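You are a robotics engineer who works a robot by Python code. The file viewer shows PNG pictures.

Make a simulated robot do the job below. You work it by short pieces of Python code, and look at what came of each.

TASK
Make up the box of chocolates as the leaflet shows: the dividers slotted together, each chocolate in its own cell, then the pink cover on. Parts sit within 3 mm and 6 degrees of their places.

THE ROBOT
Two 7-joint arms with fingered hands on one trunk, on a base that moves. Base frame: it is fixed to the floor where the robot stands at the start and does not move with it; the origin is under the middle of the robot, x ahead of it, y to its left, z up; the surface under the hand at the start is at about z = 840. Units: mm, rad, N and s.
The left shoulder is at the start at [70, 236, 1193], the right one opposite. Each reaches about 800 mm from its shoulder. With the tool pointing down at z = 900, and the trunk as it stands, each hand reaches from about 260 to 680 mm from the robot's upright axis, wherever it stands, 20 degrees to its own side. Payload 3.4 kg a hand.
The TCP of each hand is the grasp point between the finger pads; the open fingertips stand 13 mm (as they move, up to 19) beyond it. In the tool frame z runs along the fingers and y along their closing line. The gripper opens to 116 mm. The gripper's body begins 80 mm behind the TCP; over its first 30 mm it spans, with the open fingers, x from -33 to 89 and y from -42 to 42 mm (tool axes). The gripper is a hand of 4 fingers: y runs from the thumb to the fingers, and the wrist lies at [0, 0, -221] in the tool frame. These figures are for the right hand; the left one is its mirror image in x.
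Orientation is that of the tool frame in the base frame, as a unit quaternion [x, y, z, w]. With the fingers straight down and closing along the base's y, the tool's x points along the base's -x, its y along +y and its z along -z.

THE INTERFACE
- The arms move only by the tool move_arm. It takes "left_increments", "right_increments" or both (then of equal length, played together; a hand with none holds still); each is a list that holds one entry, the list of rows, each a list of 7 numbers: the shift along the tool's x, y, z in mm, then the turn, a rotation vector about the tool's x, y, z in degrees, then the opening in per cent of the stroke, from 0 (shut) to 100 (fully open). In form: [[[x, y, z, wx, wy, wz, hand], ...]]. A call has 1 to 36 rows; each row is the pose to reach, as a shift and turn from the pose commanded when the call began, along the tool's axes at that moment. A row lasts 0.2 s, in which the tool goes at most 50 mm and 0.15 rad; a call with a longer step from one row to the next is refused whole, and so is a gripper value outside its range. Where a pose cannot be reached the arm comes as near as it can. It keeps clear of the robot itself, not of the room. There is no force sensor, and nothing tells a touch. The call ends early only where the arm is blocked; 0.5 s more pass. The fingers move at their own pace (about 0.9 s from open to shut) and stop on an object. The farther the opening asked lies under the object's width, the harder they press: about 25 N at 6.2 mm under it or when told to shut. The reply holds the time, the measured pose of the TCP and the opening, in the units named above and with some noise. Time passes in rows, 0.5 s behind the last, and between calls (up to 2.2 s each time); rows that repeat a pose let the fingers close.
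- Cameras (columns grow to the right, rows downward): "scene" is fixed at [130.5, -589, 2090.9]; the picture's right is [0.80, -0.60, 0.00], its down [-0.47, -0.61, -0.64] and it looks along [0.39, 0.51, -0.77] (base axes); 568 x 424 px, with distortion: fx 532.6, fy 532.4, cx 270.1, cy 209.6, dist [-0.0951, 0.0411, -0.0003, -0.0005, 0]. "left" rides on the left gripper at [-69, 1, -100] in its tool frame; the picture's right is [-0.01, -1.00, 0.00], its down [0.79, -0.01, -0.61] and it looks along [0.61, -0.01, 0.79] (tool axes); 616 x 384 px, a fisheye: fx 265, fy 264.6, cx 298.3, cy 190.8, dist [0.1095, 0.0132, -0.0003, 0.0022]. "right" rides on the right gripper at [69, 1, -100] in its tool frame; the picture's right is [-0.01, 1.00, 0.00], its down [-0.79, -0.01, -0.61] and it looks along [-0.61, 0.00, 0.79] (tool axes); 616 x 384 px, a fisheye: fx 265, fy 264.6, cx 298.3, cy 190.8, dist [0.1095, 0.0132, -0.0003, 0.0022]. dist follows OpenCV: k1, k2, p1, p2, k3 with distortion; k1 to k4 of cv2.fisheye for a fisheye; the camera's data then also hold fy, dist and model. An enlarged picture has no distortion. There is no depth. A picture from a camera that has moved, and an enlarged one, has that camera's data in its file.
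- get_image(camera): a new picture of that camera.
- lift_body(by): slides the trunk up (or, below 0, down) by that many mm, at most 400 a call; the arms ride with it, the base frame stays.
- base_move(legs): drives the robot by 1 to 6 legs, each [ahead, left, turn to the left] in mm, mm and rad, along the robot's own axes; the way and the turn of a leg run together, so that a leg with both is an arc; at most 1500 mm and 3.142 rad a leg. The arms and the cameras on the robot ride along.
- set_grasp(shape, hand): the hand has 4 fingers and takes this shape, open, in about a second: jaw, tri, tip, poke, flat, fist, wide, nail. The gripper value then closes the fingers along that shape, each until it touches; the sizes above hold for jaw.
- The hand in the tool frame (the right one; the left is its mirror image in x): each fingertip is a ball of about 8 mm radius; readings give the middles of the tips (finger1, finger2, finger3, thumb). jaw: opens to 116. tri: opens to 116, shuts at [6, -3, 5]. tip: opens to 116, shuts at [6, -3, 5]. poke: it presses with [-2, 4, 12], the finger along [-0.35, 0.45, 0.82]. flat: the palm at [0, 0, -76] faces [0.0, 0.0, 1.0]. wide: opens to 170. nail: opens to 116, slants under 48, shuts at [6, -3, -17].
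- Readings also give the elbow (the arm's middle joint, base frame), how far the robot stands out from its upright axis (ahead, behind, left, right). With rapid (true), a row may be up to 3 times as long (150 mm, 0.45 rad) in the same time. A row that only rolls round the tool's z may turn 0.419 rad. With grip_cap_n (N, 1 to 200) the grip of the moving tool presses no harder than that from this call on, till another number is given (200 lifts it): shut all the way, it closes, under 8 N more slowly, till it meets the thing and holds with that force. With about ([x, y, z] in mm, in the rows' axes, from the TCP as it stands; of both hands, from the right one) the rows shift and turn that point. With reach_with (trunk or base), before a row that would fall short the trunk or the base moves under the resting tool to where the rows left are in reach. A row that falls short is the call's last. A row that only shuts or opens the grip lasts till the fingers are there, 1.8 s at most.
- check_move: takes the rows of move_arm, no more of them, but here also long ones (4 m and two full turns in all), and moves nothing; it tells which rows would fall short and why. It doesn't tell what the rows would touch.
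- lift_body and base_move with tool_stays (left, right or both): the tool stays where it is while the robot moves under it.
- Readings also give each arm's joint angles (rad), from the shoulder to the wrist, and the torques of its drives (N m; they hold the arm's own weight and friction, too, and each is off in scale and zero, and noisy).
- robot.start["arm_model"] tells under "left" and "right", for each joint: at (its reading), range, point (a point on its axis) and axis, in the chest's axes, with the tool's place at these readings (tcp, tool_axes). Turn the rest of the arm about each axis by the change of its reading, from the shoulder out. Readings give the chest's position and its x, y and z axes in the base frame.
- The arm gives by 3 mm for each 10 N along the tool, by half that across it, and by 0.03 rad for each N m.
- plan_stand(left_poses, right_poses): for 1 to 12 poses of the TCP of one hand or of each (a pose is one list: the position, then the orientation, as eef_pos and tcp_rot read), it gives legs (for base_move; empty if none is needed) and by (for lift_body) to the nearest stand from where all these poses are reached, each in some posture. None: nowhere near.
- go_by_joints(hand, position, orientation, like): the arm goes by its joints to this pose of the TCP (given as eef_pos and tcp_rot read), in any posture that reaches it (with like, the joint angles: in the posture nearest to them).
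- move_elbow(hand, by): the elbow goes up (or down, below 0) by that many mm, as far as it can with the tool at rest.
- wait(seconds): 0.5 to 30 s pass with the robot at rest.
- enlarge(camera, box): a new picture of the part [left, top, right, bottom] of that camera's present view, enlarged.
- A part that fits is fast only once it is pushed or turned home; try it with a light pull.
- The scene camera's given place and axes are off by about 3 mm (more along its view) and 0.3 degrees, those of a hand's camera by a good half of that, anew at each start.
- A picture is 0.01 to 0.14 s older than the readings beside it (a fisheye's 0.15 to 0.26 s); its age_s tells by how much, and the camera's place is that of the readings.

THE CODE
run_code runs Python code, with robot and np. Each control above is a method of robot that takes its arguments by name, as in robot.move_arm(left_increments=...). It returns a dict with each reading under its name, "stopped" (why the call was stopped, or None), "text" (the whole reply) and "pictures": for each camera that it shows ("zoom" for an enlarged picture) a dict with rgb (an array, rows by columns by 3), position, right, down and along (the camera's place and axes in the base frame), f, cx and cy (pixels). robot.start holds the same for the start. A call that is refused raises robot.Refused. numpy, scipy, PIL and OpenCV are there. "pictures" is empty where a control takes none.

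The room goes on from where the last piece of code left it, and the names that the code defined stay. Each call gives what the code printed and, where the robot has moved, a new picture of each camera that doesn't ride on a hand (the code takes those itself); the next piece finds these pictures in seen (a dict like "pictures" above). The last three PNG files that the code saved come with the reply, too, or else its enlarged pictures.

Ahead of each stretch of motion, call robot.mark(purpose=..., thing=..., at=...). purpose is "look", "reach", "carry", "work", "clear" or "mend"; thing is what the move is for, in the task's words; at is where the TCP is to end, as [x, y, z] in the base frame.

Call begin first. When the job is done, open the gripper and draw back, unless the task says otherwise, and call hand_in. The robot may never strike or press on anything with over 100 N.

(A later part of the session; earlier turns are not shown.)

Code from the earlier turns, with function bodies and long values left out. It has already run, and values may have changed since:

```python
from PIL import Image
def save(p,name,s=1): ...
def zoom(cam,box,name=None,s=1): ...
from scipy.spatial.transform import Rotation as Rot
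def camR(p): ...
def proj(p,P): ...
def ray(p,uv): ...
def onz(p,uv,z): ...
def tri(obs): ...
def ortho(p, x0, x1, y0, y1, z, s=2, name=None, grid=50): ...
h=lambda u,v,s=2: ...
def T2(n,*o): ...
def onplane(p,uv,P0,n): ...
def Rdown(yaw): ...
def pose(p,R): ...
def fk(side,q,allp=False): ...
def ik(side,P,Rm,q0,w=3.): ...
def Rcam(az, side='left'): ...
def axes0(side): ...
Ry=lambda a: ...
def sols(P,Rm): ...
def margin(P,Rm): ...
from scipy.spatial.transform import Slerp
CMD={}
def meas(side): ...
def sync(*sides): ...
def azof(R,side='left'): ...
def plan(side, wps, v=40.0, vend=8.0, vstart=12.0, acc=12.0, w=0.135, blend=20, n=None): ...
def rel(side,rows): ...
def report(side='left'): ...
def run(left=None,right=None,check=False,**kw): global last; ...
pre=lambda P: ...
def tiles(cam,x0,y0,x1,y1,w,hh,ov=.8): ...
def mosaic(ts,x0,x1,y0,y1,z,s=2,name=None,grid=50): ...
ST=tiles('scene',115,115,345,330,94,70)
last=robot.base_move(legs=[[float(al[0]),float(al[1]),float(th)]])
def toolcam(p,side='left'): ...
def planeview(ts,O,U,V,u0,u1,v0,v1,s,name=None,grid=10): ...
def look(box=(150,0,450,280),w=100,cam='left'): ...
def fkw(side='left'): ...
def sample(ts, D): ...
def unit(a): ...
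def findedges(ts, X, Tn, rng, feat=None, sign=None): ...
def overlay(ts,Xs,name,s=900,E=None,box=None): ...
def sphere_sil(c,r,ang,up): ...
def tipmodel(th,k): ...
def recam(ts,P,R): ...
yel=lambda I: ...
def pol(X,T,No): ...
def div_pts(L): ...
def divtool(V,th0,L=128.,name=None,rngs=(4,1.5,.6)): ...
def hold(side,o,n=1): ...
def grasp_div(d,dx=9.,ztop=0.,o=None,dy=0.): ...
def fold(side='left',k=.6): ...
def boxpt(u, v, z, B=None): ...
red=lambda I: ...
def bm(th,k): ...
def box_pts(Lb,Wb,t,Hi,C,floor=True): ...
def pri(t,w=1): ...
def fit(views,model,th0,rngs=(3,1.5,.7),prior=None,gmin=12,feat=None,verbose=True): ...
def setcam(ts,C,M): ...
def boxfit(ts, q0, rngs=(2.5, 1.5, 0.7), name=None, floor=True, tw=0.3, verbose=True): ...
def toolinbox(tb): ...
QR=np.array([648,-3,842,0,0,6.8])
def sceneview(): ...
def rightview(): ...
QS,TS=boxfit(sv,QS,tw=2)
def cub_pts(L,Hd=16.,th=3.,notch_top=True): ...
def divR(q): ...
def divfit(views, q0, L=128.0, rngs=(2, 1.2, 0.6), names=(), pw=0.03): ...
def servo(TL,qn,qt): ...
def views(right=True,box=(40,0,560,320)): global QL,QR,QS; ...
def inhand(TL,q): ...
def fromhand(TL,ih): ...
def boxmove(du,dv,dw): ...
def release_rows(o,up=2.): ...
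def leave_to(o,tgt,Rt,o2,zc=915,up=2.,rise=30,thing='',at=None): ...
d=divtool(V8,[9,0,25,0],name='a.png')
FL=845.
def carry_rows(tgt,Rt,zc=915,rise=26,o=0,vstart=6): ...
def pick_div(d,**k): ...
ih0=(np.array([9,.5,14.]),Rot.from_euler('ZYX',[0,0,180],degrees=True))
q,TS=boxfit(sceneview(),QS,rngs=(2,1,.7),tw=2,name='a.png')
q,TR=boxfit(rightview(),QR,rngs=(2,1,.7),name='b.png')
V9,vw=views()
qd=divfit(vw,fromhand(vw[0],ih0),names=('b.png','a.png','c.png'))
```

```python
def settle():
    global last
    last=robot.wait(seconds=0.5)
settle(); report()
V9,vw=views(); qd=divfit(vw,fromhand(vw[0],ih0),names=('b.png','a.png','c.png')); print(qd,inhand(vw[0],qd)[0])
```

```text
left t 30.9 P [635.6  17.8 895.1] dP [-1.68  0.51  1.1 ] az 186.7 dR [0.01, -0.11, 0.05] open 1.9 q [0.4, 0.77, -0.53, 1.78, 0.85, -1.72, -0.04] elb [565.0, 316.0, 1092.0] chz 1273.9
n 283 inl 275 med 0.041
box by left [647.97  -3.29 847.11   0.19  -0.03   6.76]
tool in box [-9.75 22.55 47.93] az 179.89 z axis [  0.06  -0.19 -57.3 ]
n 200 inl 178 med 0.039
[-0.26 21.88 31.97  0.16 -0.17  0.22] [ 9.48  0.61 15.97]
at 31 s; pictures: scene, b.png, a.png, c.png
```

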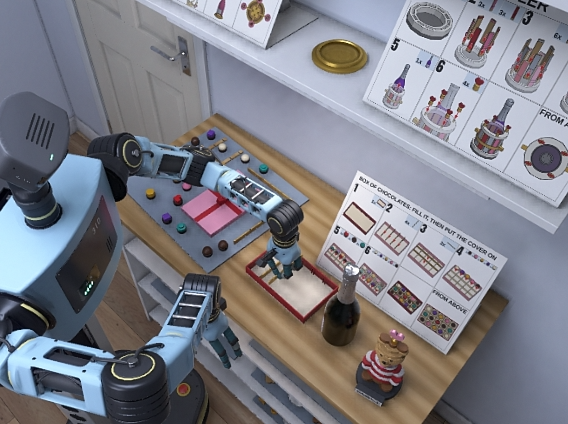

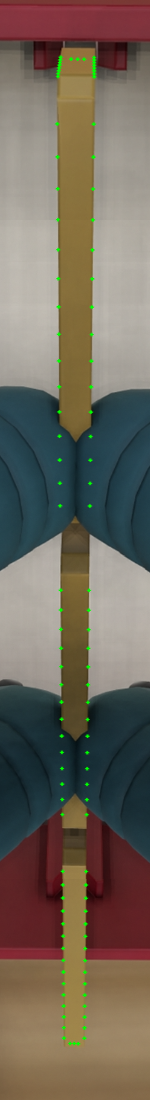

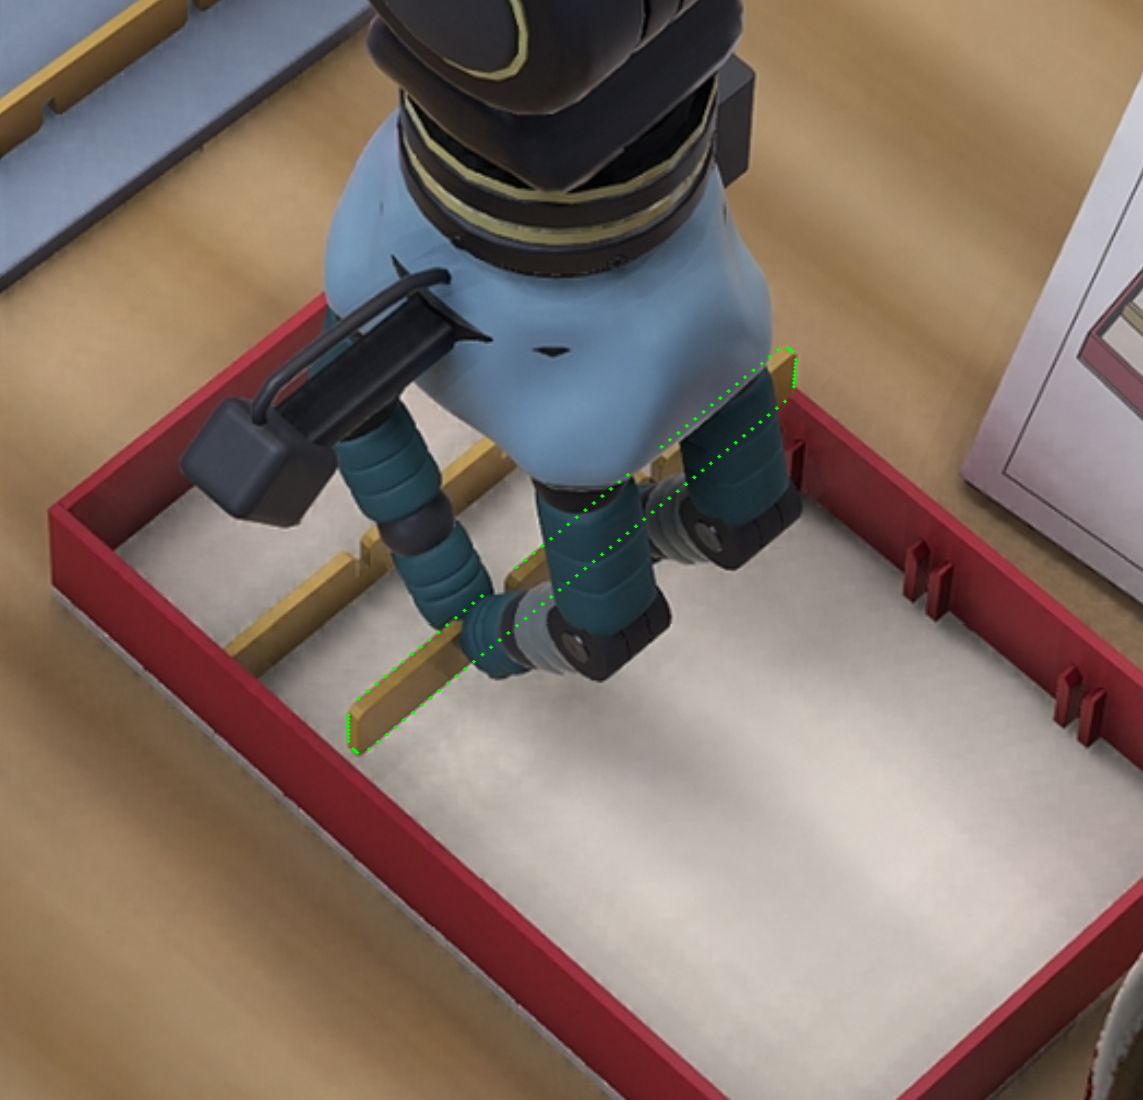

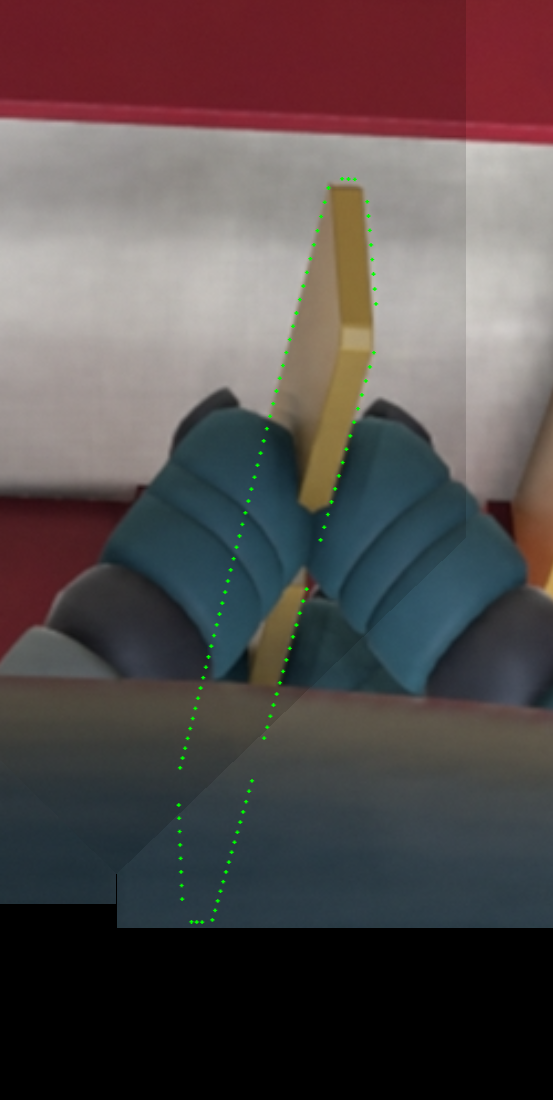

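```python
def cub_pts(L,Hd=15.6,th=3.,notch_top=True):
    X=[];T=[];F=[]
    al=np.arange(-L/2+3,L/2-2,2.5); nn=np.array([-21.55,21.55]+([-64.65,64.65] if L>150 else []))
    for s in (-1,1):
        for zz,sz in ((Hd,1),(0,-1)):
            for a in al:
                if (sz==1)==notch_top and abs(a-nn).min()<4: continue
                X.append([a,s*th/2,zz]); T.append([1,0,0]); F.append([[0,s,0],[0,0,sz]])
    for e in (-1,1):
        for s in (-1,1):
            for zz in np.linspace(3,Hd-3,8): X.append([e*L/2,s*th/2,zz]); T.append([0,0,1]); F.append([[e,0,0],[0,s,0]])
        for zz,sz,c in ((Hd-.6,1,.6),(.3,-1,.05)):
            for y in np.linspace(-.8,.8,7): X.append([e*(L/2-c),y,zz]); T.append([0,1,0]); F.append([[e,0,0],[0,0,sz]])
    return np.array(X,float),np.array(T,float),np.array(F,float)
qd=divfit(vw,qd,L=128.2,rngs=(1.5,.8,.5)); print(qd); ih=inhand(vw[0],qd)
def insert1(vw,qd,v,w=22):
    P1,R1=servo(vw[0],qd,[0,v,max(30.5,qd[2]-2),0,0,qd[5]*.4]); P2,R2=servo(vw[0],qd,[0,v,w,0,0,qd[5]*.4])
    run([(P1,R1,0),(P1+(P2-P1)*.2,R1,0),(P1+(P2-P1)*.6,R2,0),(P2,R2,0)])
insert1(vw,qd,21.5); settle()
V10,vw=views(); qd=divfit(vw,fromhand(vw[0],ih),L=128.2,rngs=(1.2,.7),names=('a.png',)); print(qd,inhand(vw[0],qd)[0])
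planeview(vw[1],[0,qd[1]-1.5,0],[1,0,0],[0,0,-1],-80,80,-50,5,8,'b.png',10);
```

```text
n 222 inl 193 med 0.042
[-0.15 21.76 32.41  0.16 -0.09 -0.18]
left t 32.1 P [635.9  17.2 884.4] dP [-1.57  0.12  0.79] az 186.1 dR [0.13, -0.09, -0.36] open 1.9 q [0.39, 0.76, -0.54, 1.75, 0.84, -1.69, -0.06] elb [562.0, 315.0, 1089.0] chz 1273.9
n 291 inl 283 med 0.040
box by left [647.78  -3.13 846.36   0.3   -0.01   6.68]
tool in box [-9.4  21.87 37.84] az 179.40 z axis [ -0.04  -0.18 -57.3 ]
n 205 inl 183 med 0.065
[ 0.33 21.03 22.46 -0.34 -0.31 -0.08] [ 9.75  0.69 15.37]
at 33 s; pictures: scene, a.png, b.png
```

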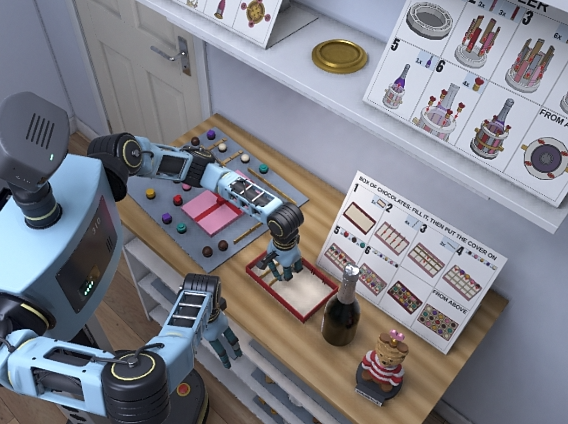

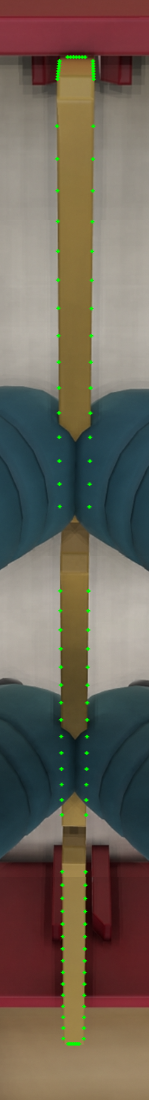

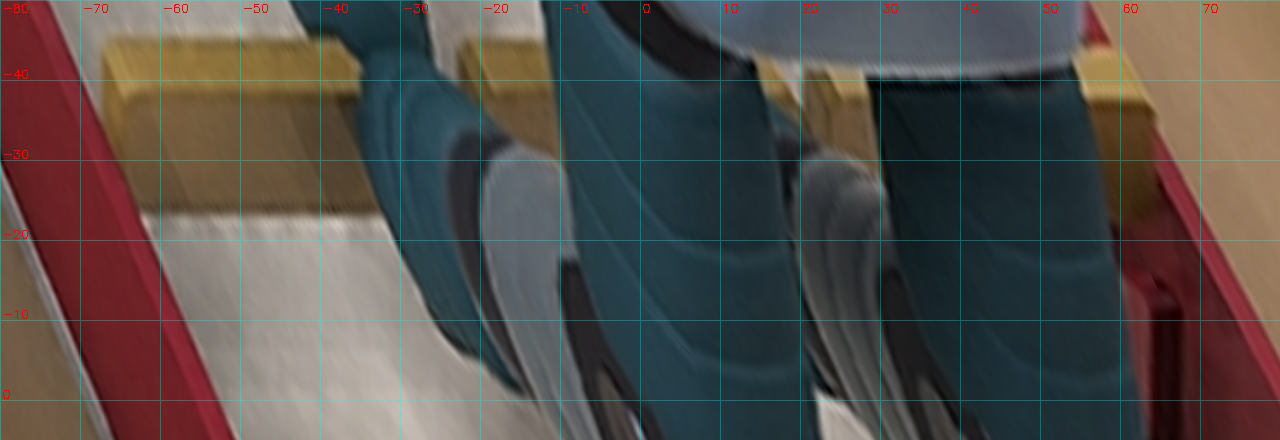

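```python
def insert2(vw,qd,v,press=1.3):
    P,R=servo(vw[0],qd,[qd[0]*.5,v,-press,qd[3]*.3,qd[4],qd[5]]); P0=CMD['left'][0]; A=P.copy(); A[2]=P0[2]-4
    robot.mark(purpose='work',thing='divider',at=P.tolist())
    run(plan('left',[(A,R,0),(P,R,0)],v=7,vstart=4,vend=3,acc=3,blend=0))
def seated(v):
    global QS
    QS,TS=boxfit(sceneview(),QS,rngs=(1.5,.7),tw=2,verbose=False); print('box',QS)
    planeview(TS,[0,v-1.5,0],[1,0,0],[0,0,-1],-80,80,-35,10,8,'b.png',5); return TS
insert2(vw,qd,21.5); seated(21.5);
```

```text
left t 33.8 P [637.2  17.5 861.1] dP [-0.01 -0.1   1.25] az 186.7 dR [0.01, 0.02, -0.03] open 1.9 q [0.37, 0.74, -0.56, 1.7, 0.81, -1.63, -0.07] elb [558.0, 311.0, 1086.0] chz 1273.9
box [645.87  -4.42 841.71  -0.06   0.1    6.88]
at 34 s; pictures: scene, b.png
```

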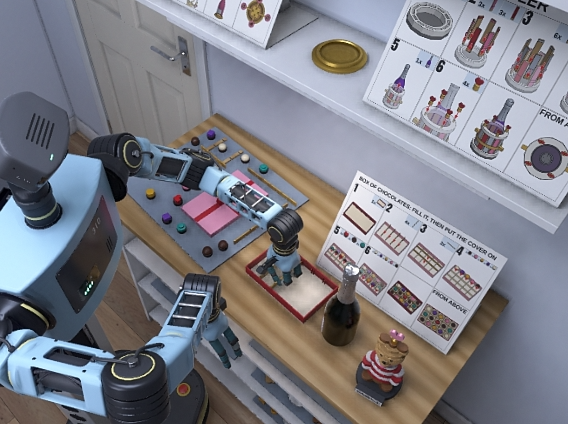

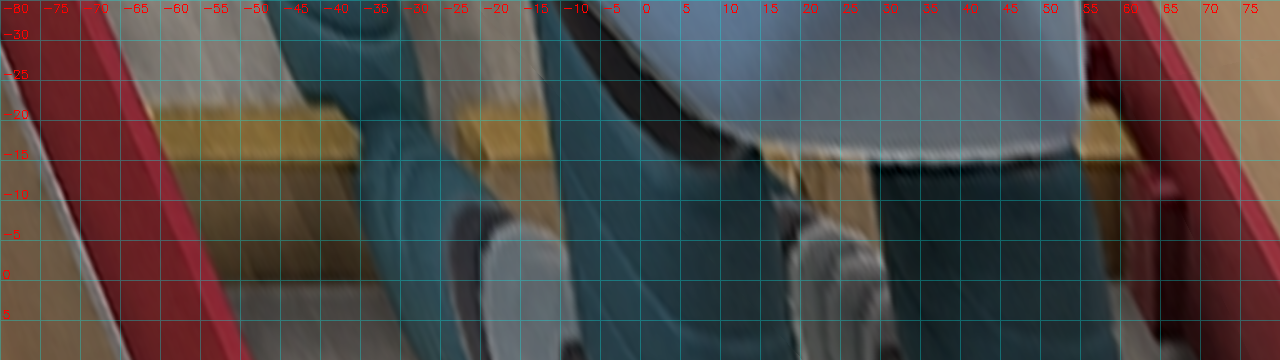

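```python
robot.mark(purpose='reach',thing='short divider',at=[743,514,865])
run(leave_to(10,[743,513.6,888],Rcam(275.7),8.5)); settle()
V=look((150,0,400,280),100); d=divtool(V,[9,0,23,0],name='a.png'); print(d,V['pose'][0]+V['pose'][1].apply(d[:3])); save(V['p'],'b.png',2)
```

```text
left t 38.2 P [741.4 513.5 889. ] dP [-1.6 -0.1  1. ] az 275.4 dR [-0.17, 0.15, -0.27] open 10.5 q [-0.81, 0.73, 1.06, 1.43, 1.03, -1.55, 0.15] elb [435.0, 504.0, 1132.0] chz 1272.6
n 81 inl 81 med 0.008
[ 8.54  1.1  22.42  0.01] [741.45 521.97 866.47]
at 39 s; pictures: scene, a.png, b.png
```

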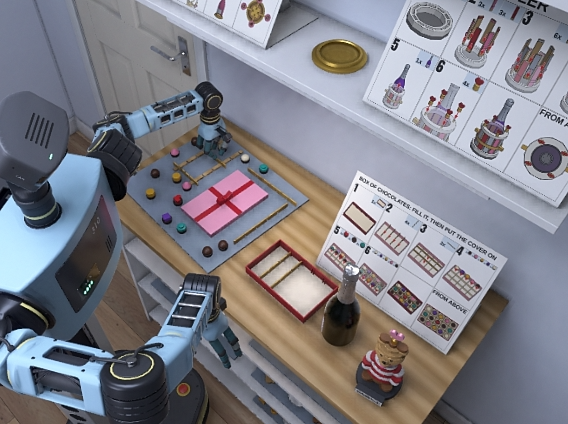

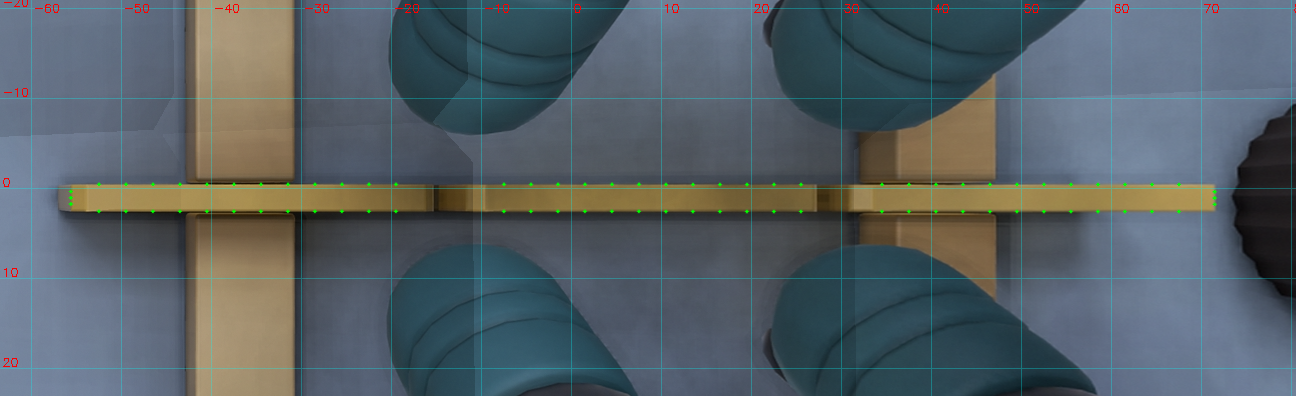

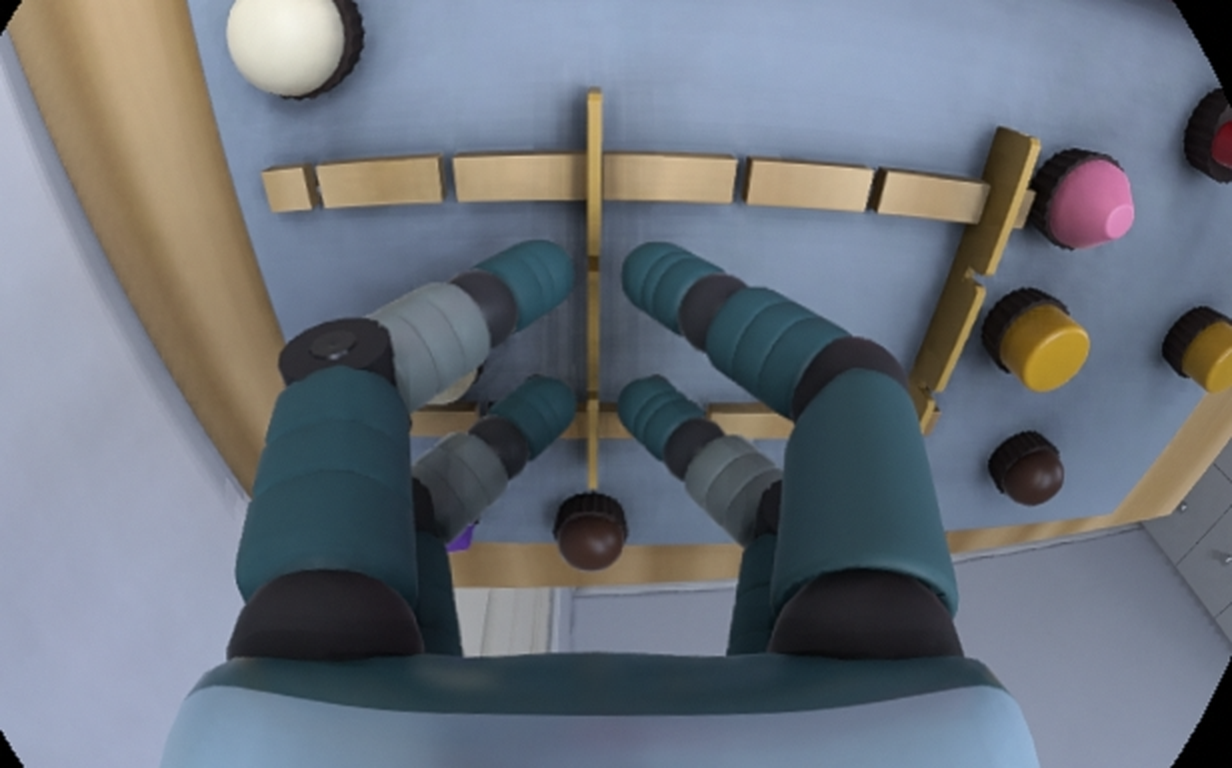

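```python
VC1=dict(pose=V['pose'],ts=V['ts']+tiles('left',450,50,616,270,80,80)+tiles('left',95,0,200,70,70,70))
pick_div(d,ztop=-.5,dy=.3); print(last['left_fingertips'])
robot.mark(purpose='carry',thing='short divider',at=boxpt(-9,-21.5,860).tolist())
run(carry_rows(boxpt(-8.8,-21.3,FL+49),Rcam(186.6),zc=920)); settle()
V,vw=views(); qd=divfit(vw,fromhand(vw[0],ih),L=128.2,rngs=(2,1.2,.6,.5),names=('b.png','a.png','c.png')); ih=inhand(vw[0],qd); print(qd,ih[0])
```

```text
left t 40.6 P [743.3 513.6 864.3] dP [-0.54  0.38 -0.78] az 275.4 dR [-0.08, 0.08, -0.26] open 0.0 q [-0.77, 0.72, 1.0, 1.38, 1.01, -1.49, 0.14] elb [439.0, 500.0, 1128.0] chz 1272.6
[[-18.9, 7.1, 4.6], [18.9, 6.5, 2.9], [19.5, -6.8, 5.1], [-19.0, -6.4, 4.3]]
left t 45.0 P [640.2 -24.8 894.2] dP [-2.36  0.89  0.2 ] az 186.3 dR [-0.01, 0.23, -0.3] open 0.0 q [0.56, 0.67, -0.64, 1.61, 0.84, -1.7, -0.05] elb [569.0, 272.0, 1094.0] chz 1274.1
n 281 inl 271 med 0.044
box by left [646.64  -2.71 846.72  -0.08  -0.05   6.76]
tool in box [ -9.09 -21.54  47.56] az 179.54 z axis [ -0.27   0.1  -57.3 ]
n 227 inl 221 med 0.033
[  0.84 -21.85  33.53  -0.66  -0.32   1.55] [10.    0.26 13.98]
at 46 s; pictures: scene, b.png, a.png, c.png
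```

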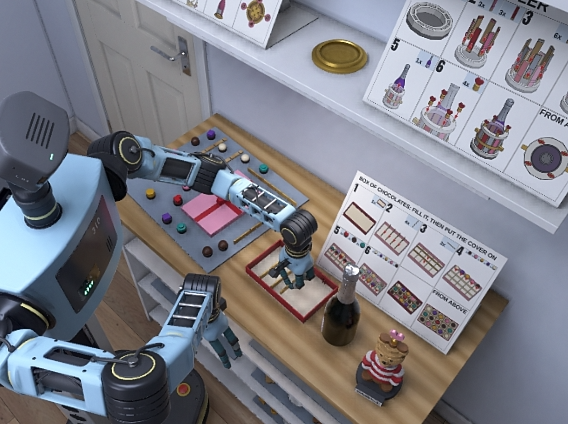

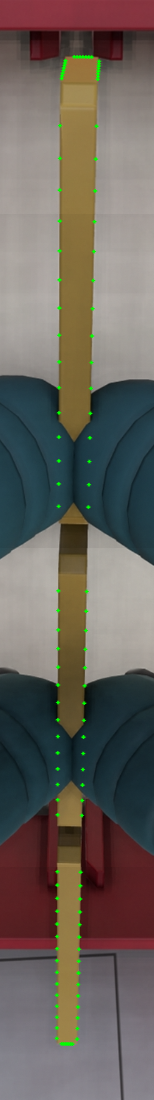

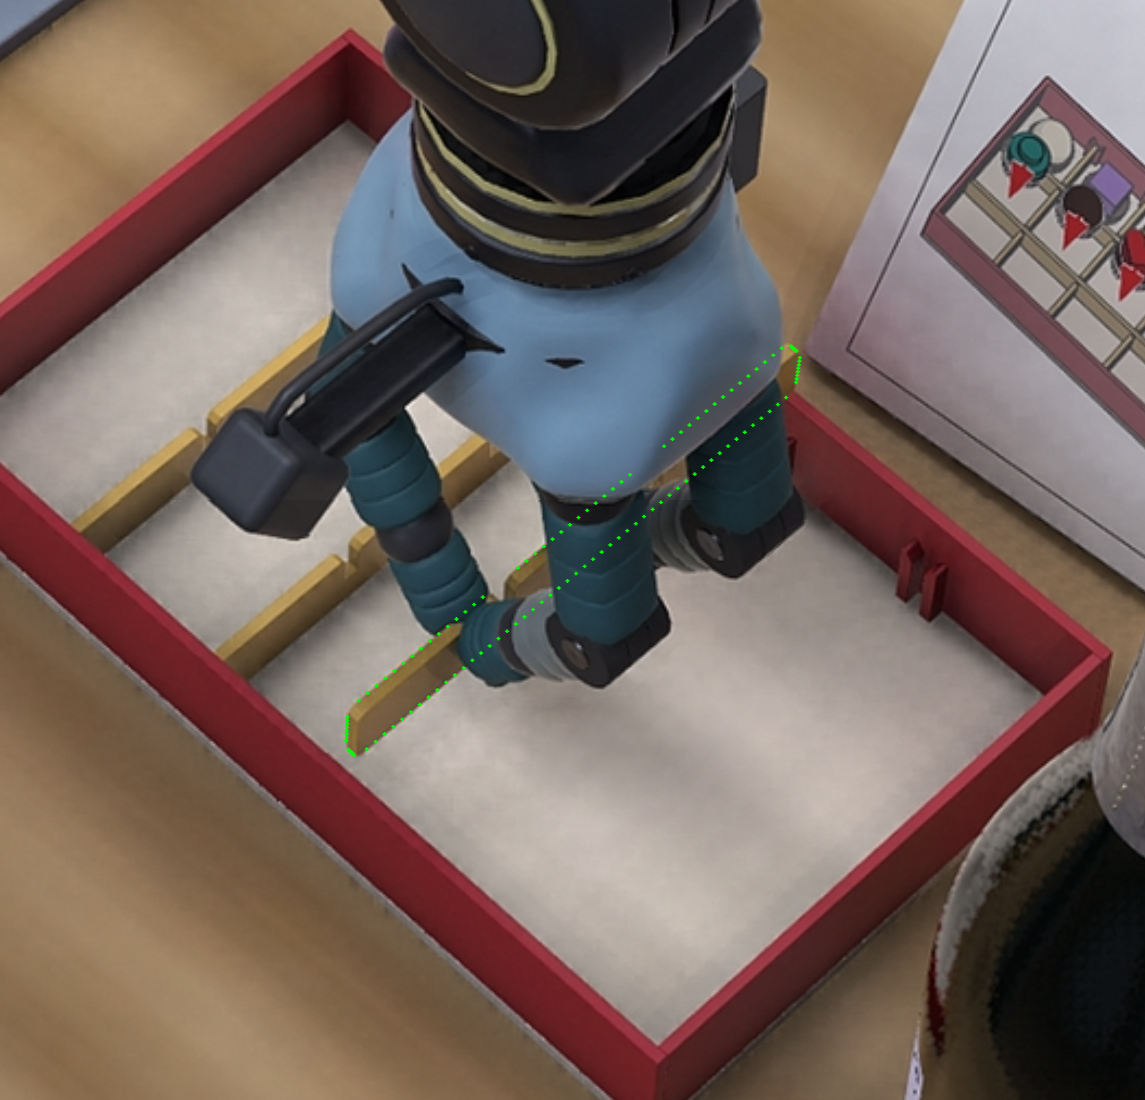

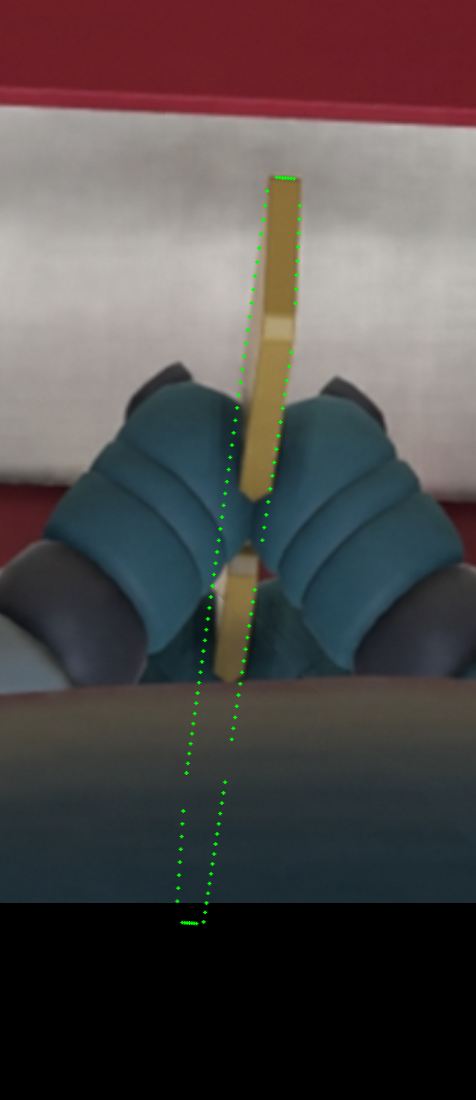

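```python
insert1(vw,qd,-21.5); settle()
V,vw=views(); qd=divfit(vw,fromhand(vw[0],ih),L=128.2,rngs=(1.2,.7),names=('a.png',)); ih2=inhand(vw[0],qd); print(qd,ih2[0])
if qd[2]<24.5 and abs(qd[4])<1 and abs(qd[1]+21.5)<1.3 and np.linalg.norm(ih2[0]-ih[0])<1.3:
    insert2(vw,qd,-21.5); seated(-21.5)
```

```text
left t 46.9 P [640.2 -25.6 881.9] dP [-1.61 -0.27 -0.61] az 186.9 dR [0.15, -0.03, -0.37] open 0.0 q [0.53, 0.67, -0.64, 1.6, 0.83, -1.66, -0.05] elb [566.0, 277.0, 1089.0] chz 1274.1
n 295 inl 285 med 0.038
box by left [647.53  -3.13 846.06  -0.06  -0.09   6.72]
tool in box [ -9.86 -21.5   35.83] az 180.16 z axis [ -0.36  -0.72 -57.29]
n 220 inl 193 med 0.046
[  0.17 -22.05  21.83  -0.06  -0.14   0.13] [10.11  0.4  13.93]
left t 48.6 P [639.3 -24.3 860.7] dP [-2.38  0.59  1.32] az 186.9 dR [0.15, -0.03, -0.42] open 0.0 q [0.52, 0.65, -0.66, 1.55, 0.81, -1.61, -0.06] elb [562.0, 275.0, 1085.0] chz 1274.1
box [645.9   -4.32 841.68  -0.05   0.08   6.86]
at 49 s; pictures: scene, a.png, b.png
```

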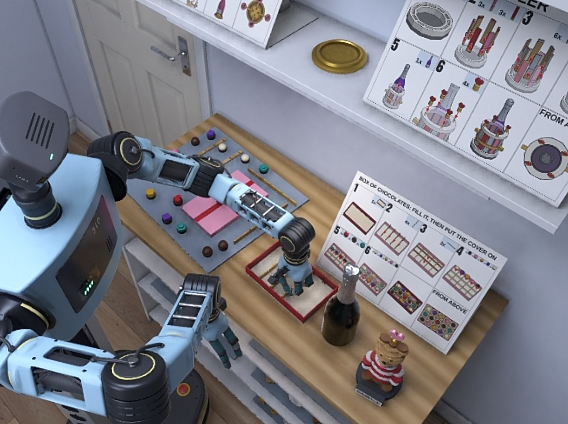

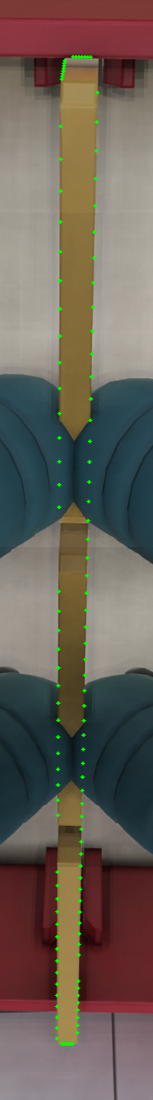

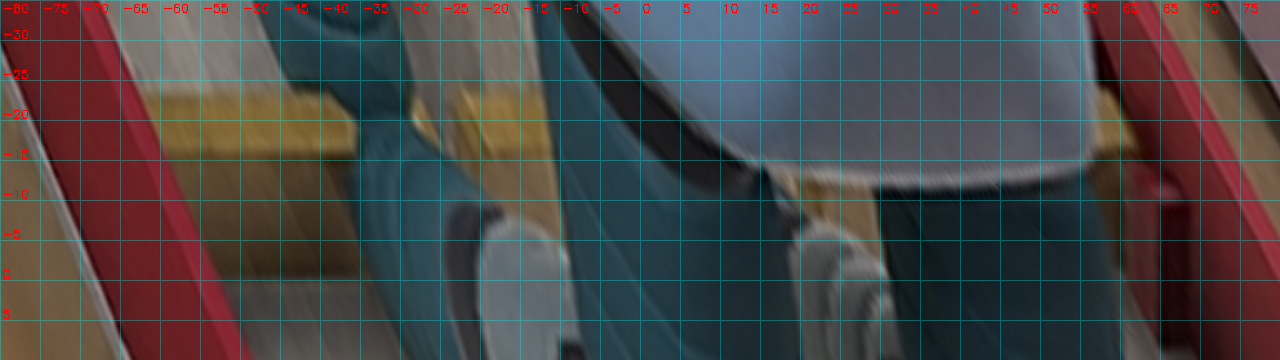

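```python
MZ=851.
tv=recam(VC1['ts'],*VC1['pose'])
mosaic(tv,560,660,430,560,MZ+15,6,'a.png',10)
def sideview(ts,c,name=None,s=10,z0=MZ):
    d=unit((np.array([c[0],c[1],0])-ts[0]['position'])*[1,1,0]); r=np.array([d[1],-d[0],0]); C=np.array([c[0],c[1],z0])
    w=unit(C+[0,0,14]-ts[0]['position']); up=np.cross(r,w); el=np.degrees(np.arcsin(-w[2]))
    return planeview(ts,C,r,-up,-22,22,-42,18,s,name,5),el
CH0={'y1':(595,509),'p1':(602,459),'b_far':(722,607),'p2':(648,605),'w1':(784,536),'t_far':(833,372),'pu_far':(787,605),'h':(550,424),'t_near':(502,329)}
ims=[]
for k in ('y1','p1','b_far','t_far','pu_far','h'):
    im,el=sideview(ST,np.array(CH0[k])+[-2,-2],s=9,z0=846); ims.append(im); print(k,el)
Image.fromarray(np.vstack([np.hstack(ims[:3]),np.hstack(ims[3:])])).save('b.png')
ims=[]
for k in ('y1','p1','b_far'):
    im,el=sideview(tv,np.array(CH0[k]),s=9); ims.append(im); print(k,el)
Image.fromarray(np.hstack(ims)).save('c.png')
```

```text
y1 45.97778166827921
p1 47.032288697883615
b_far 42.749672713936626
t_far 46.02582150286639
pu_far 42.15022991019745
h 48.374786830079536
y1 37.073594711226804
p1 40.58197626228157
b_far 37.24852990641043
at 49 s; pictures: a.png, b.png, c.png
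```

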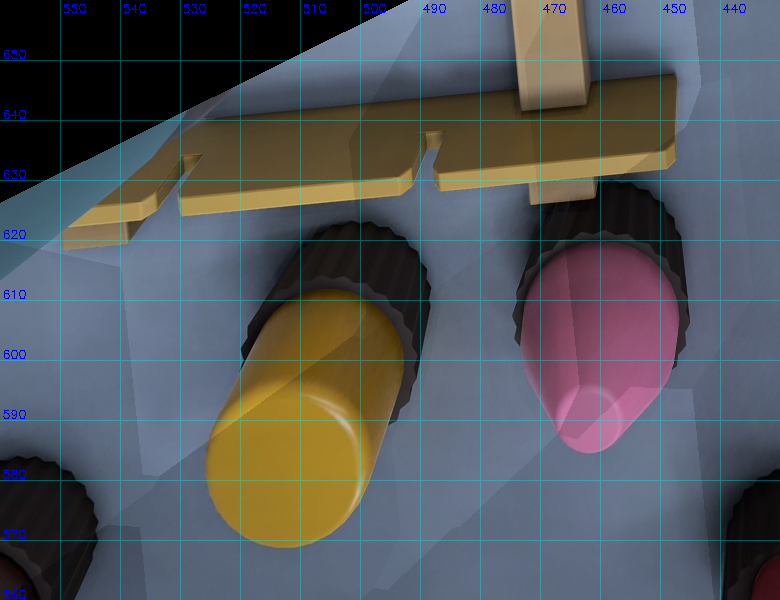

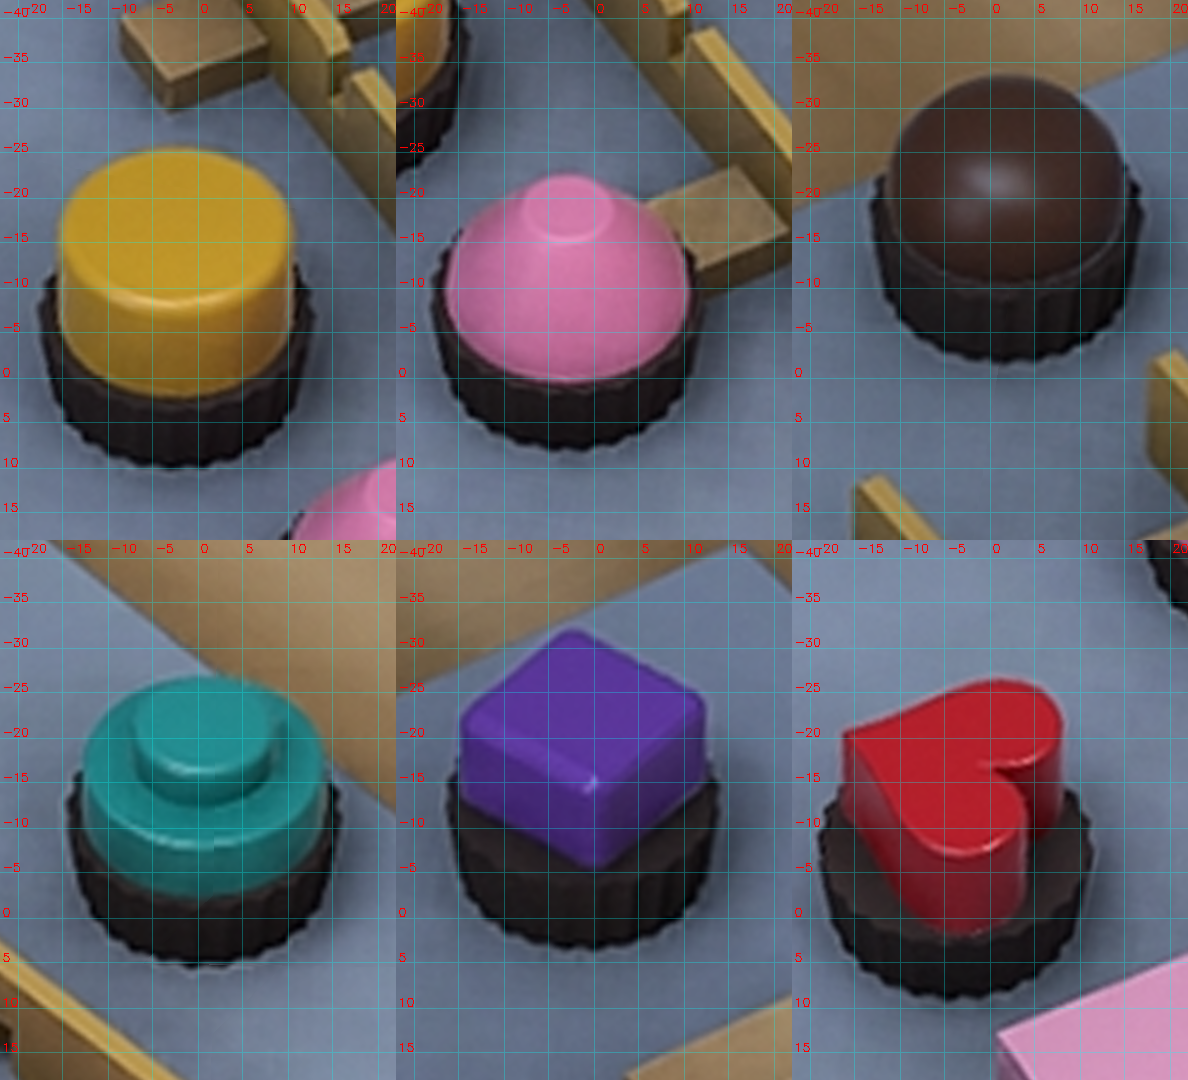

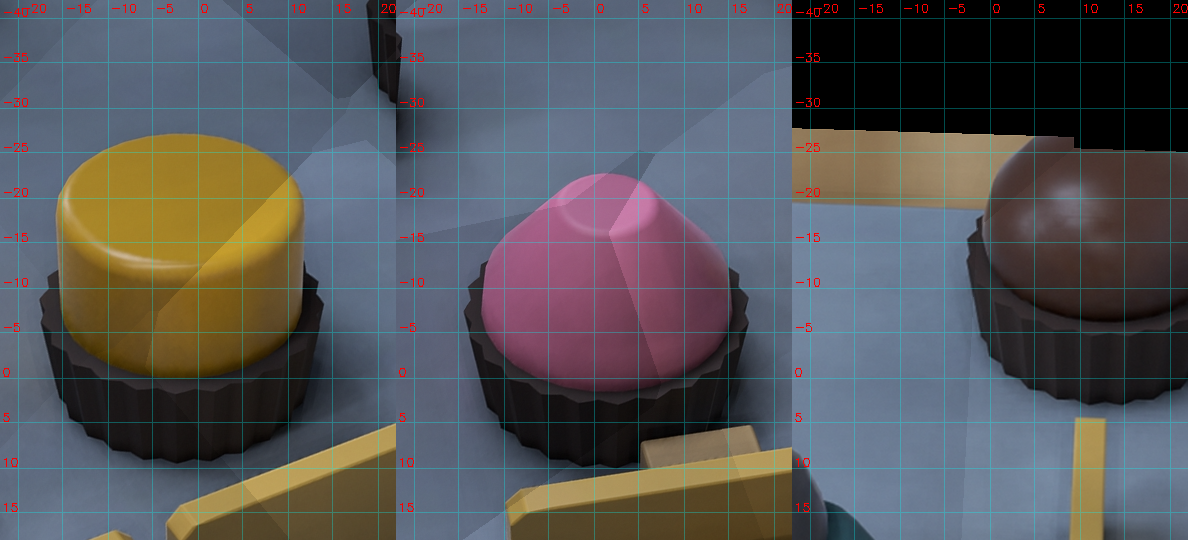

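```python
robot.mark(purpose='reach',thing='short divider',at=[628,511,865])
run(leave_to(10,[629,511,893],Rcam(275.7),7.5)); settle()
V=look((200,0,500,280),100); d=divtool(V,[0,0,27,0],name='a.png'); print(d,V['pose'][0]+V['pose'][1].apply(d[:3])); save(V['p'],'b.png',2)
planeview(recam(V['ts'],np.zeros(3),Rot.identity()),[0,0,d[2]-9],[1,0,0],[0,1,0],-75,75,-60,15,8,'c.png',10);
```

```text
left t 53.9 P [629.6 511.1 893.9] dP [0.6 0.1 0.9] az 275.4 dR [-0.33, 0.15, -0.27] open 8.4 q [-0.92, 0.31, 1.2, 1.88, 0.95, -1.64, 0.14] elb [320.0, 500.0, 1111.0] chz 1275.1
n 81 inl 81 med 0.006
[ 0.68  0.07 26.9  -0.09] [629.14 511.23 866.79]
at 54 s; pictures: scene, a.png, b.png, c.png
```

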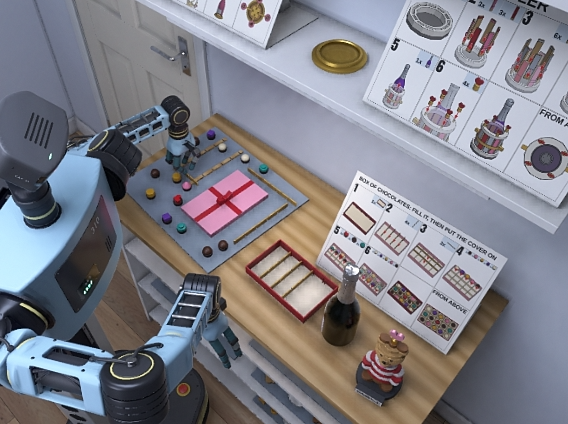

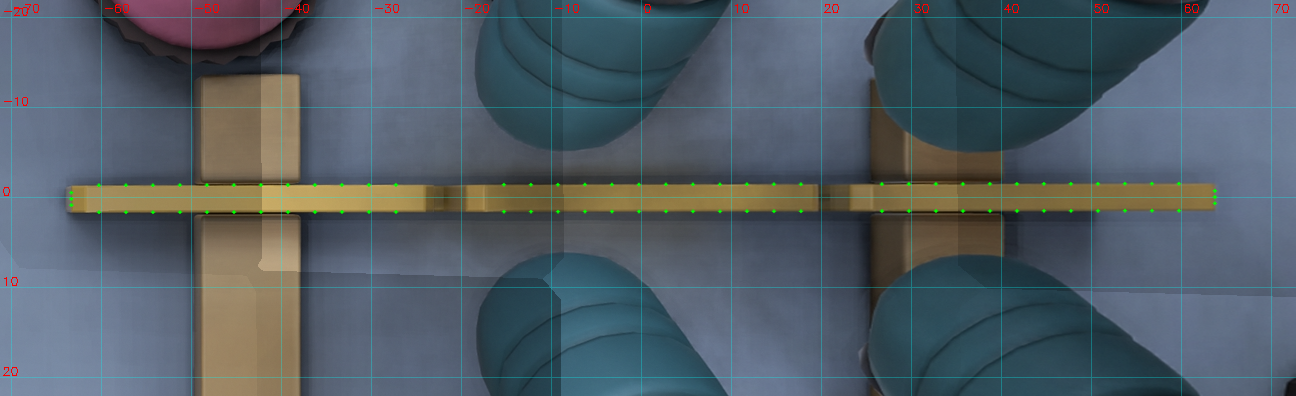

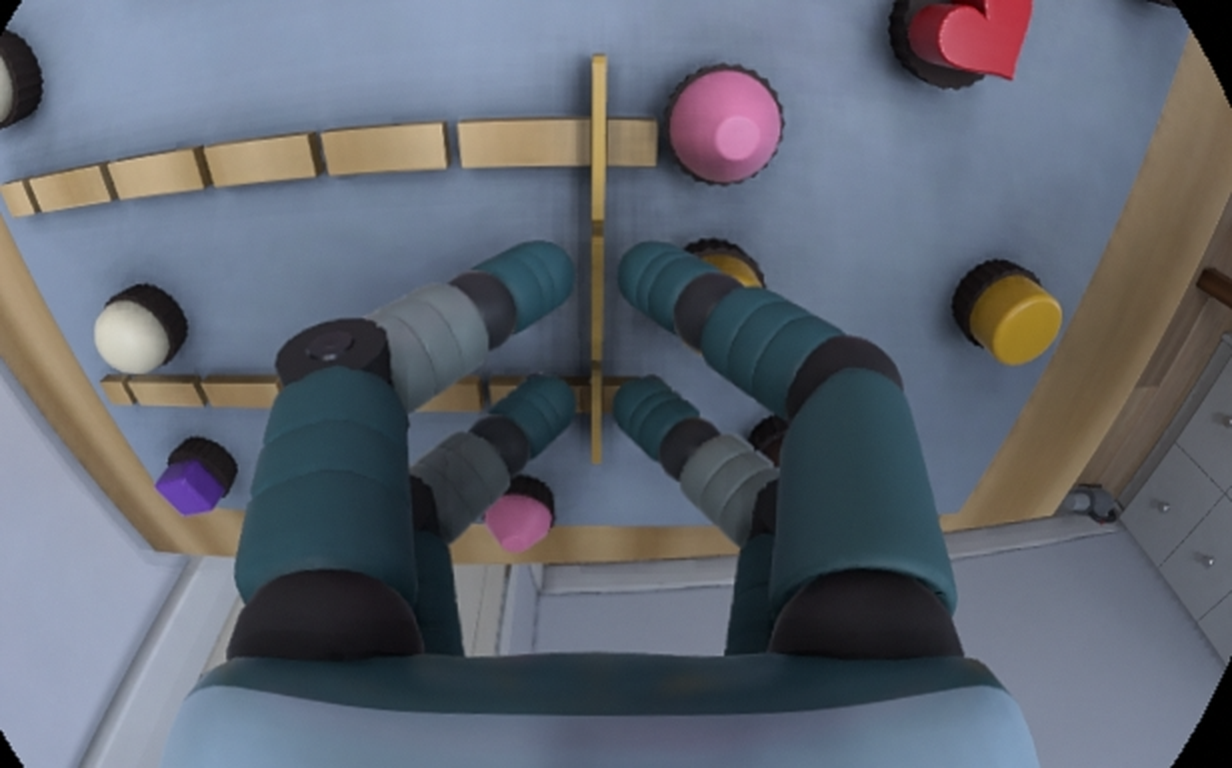

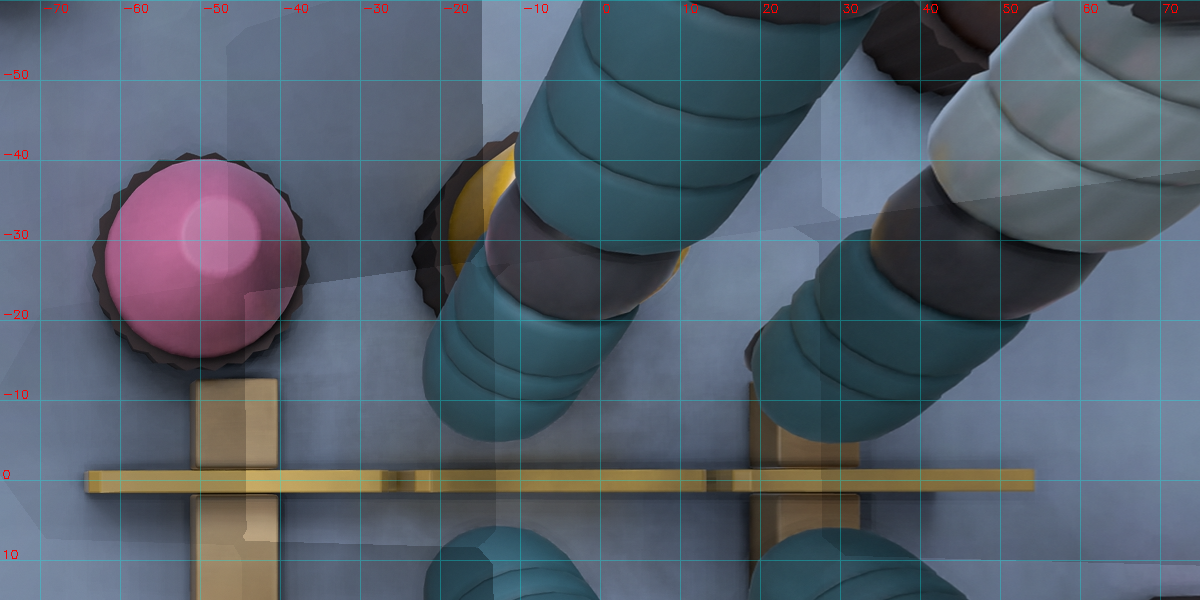

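```python
VC2=V
pick_div(d,dx=2.3,ztop=.3,dy=.1); print(last['left_fingertips'])
robot.mark(purpose='carry',thing='short divider',at=boxpt(-3,-64.6,860).tolist())
run(carry_rows(boxpt(-3,-64.3,FL+49),Rcam(186.9),zc=920)); settle()
ih=(np.array([3.2,.4,15.]),ih0[1])
V,vw=views(box=(60,0,600,320)); qd=divfit(vw,fromhand(vw[0],ih),L=128.2,rngs=(2,1.2,.6,.5),names=('b.png','a.png','c.png')); ih=inhand(vw[0],qd); print(qd,ih[0])
```

```text
left t 56.5 P [627.8 508.2 866.3] dP [-1.33 -1.18 -0.1 ] az 275.4 dR [-0.33, 0.15, -0.36] open 0.0 q [-0.89, 0.3, 1.14, 1.84, 0.91, -1.58, 0.12] elb [323.0, 497.0, 1103.0] chz 1275.1
[[-19.0, 6.1, 4.8], [19.1, 7.0, 4.8], [18.8, -5.5, 4.8], [-19.5, -5.0, 4.3]]
left t 61.0 P [654.1 -68.4 893.9] dP [ 0.72 -0.69 -0.1 ] az 186.5 dR [0.12, -0.11, -0.36] open 0.0 q [0.67, 0.51, -0.63, 1.4, 0.75, -1.72, -0.12] elb [563.0, 226.0, 1092.0] chz 1272.6
n 311 inl 306 med 0.037
box by left [648.06  -2.98 846.24  -0.03  -0.07   6.72]
tool in box [ -1.58 -65.61  47.52] az 179.82 z axis [  0.04   0.03 -57.3 ]
n 238 inl 232 med 0.033
[  0.34 -66.1   31.69   0.55   0.24   1.76] [ 1.91  0.5  15.84]
at 62 s; pictures: scene, b.png, a.png, c.png
```

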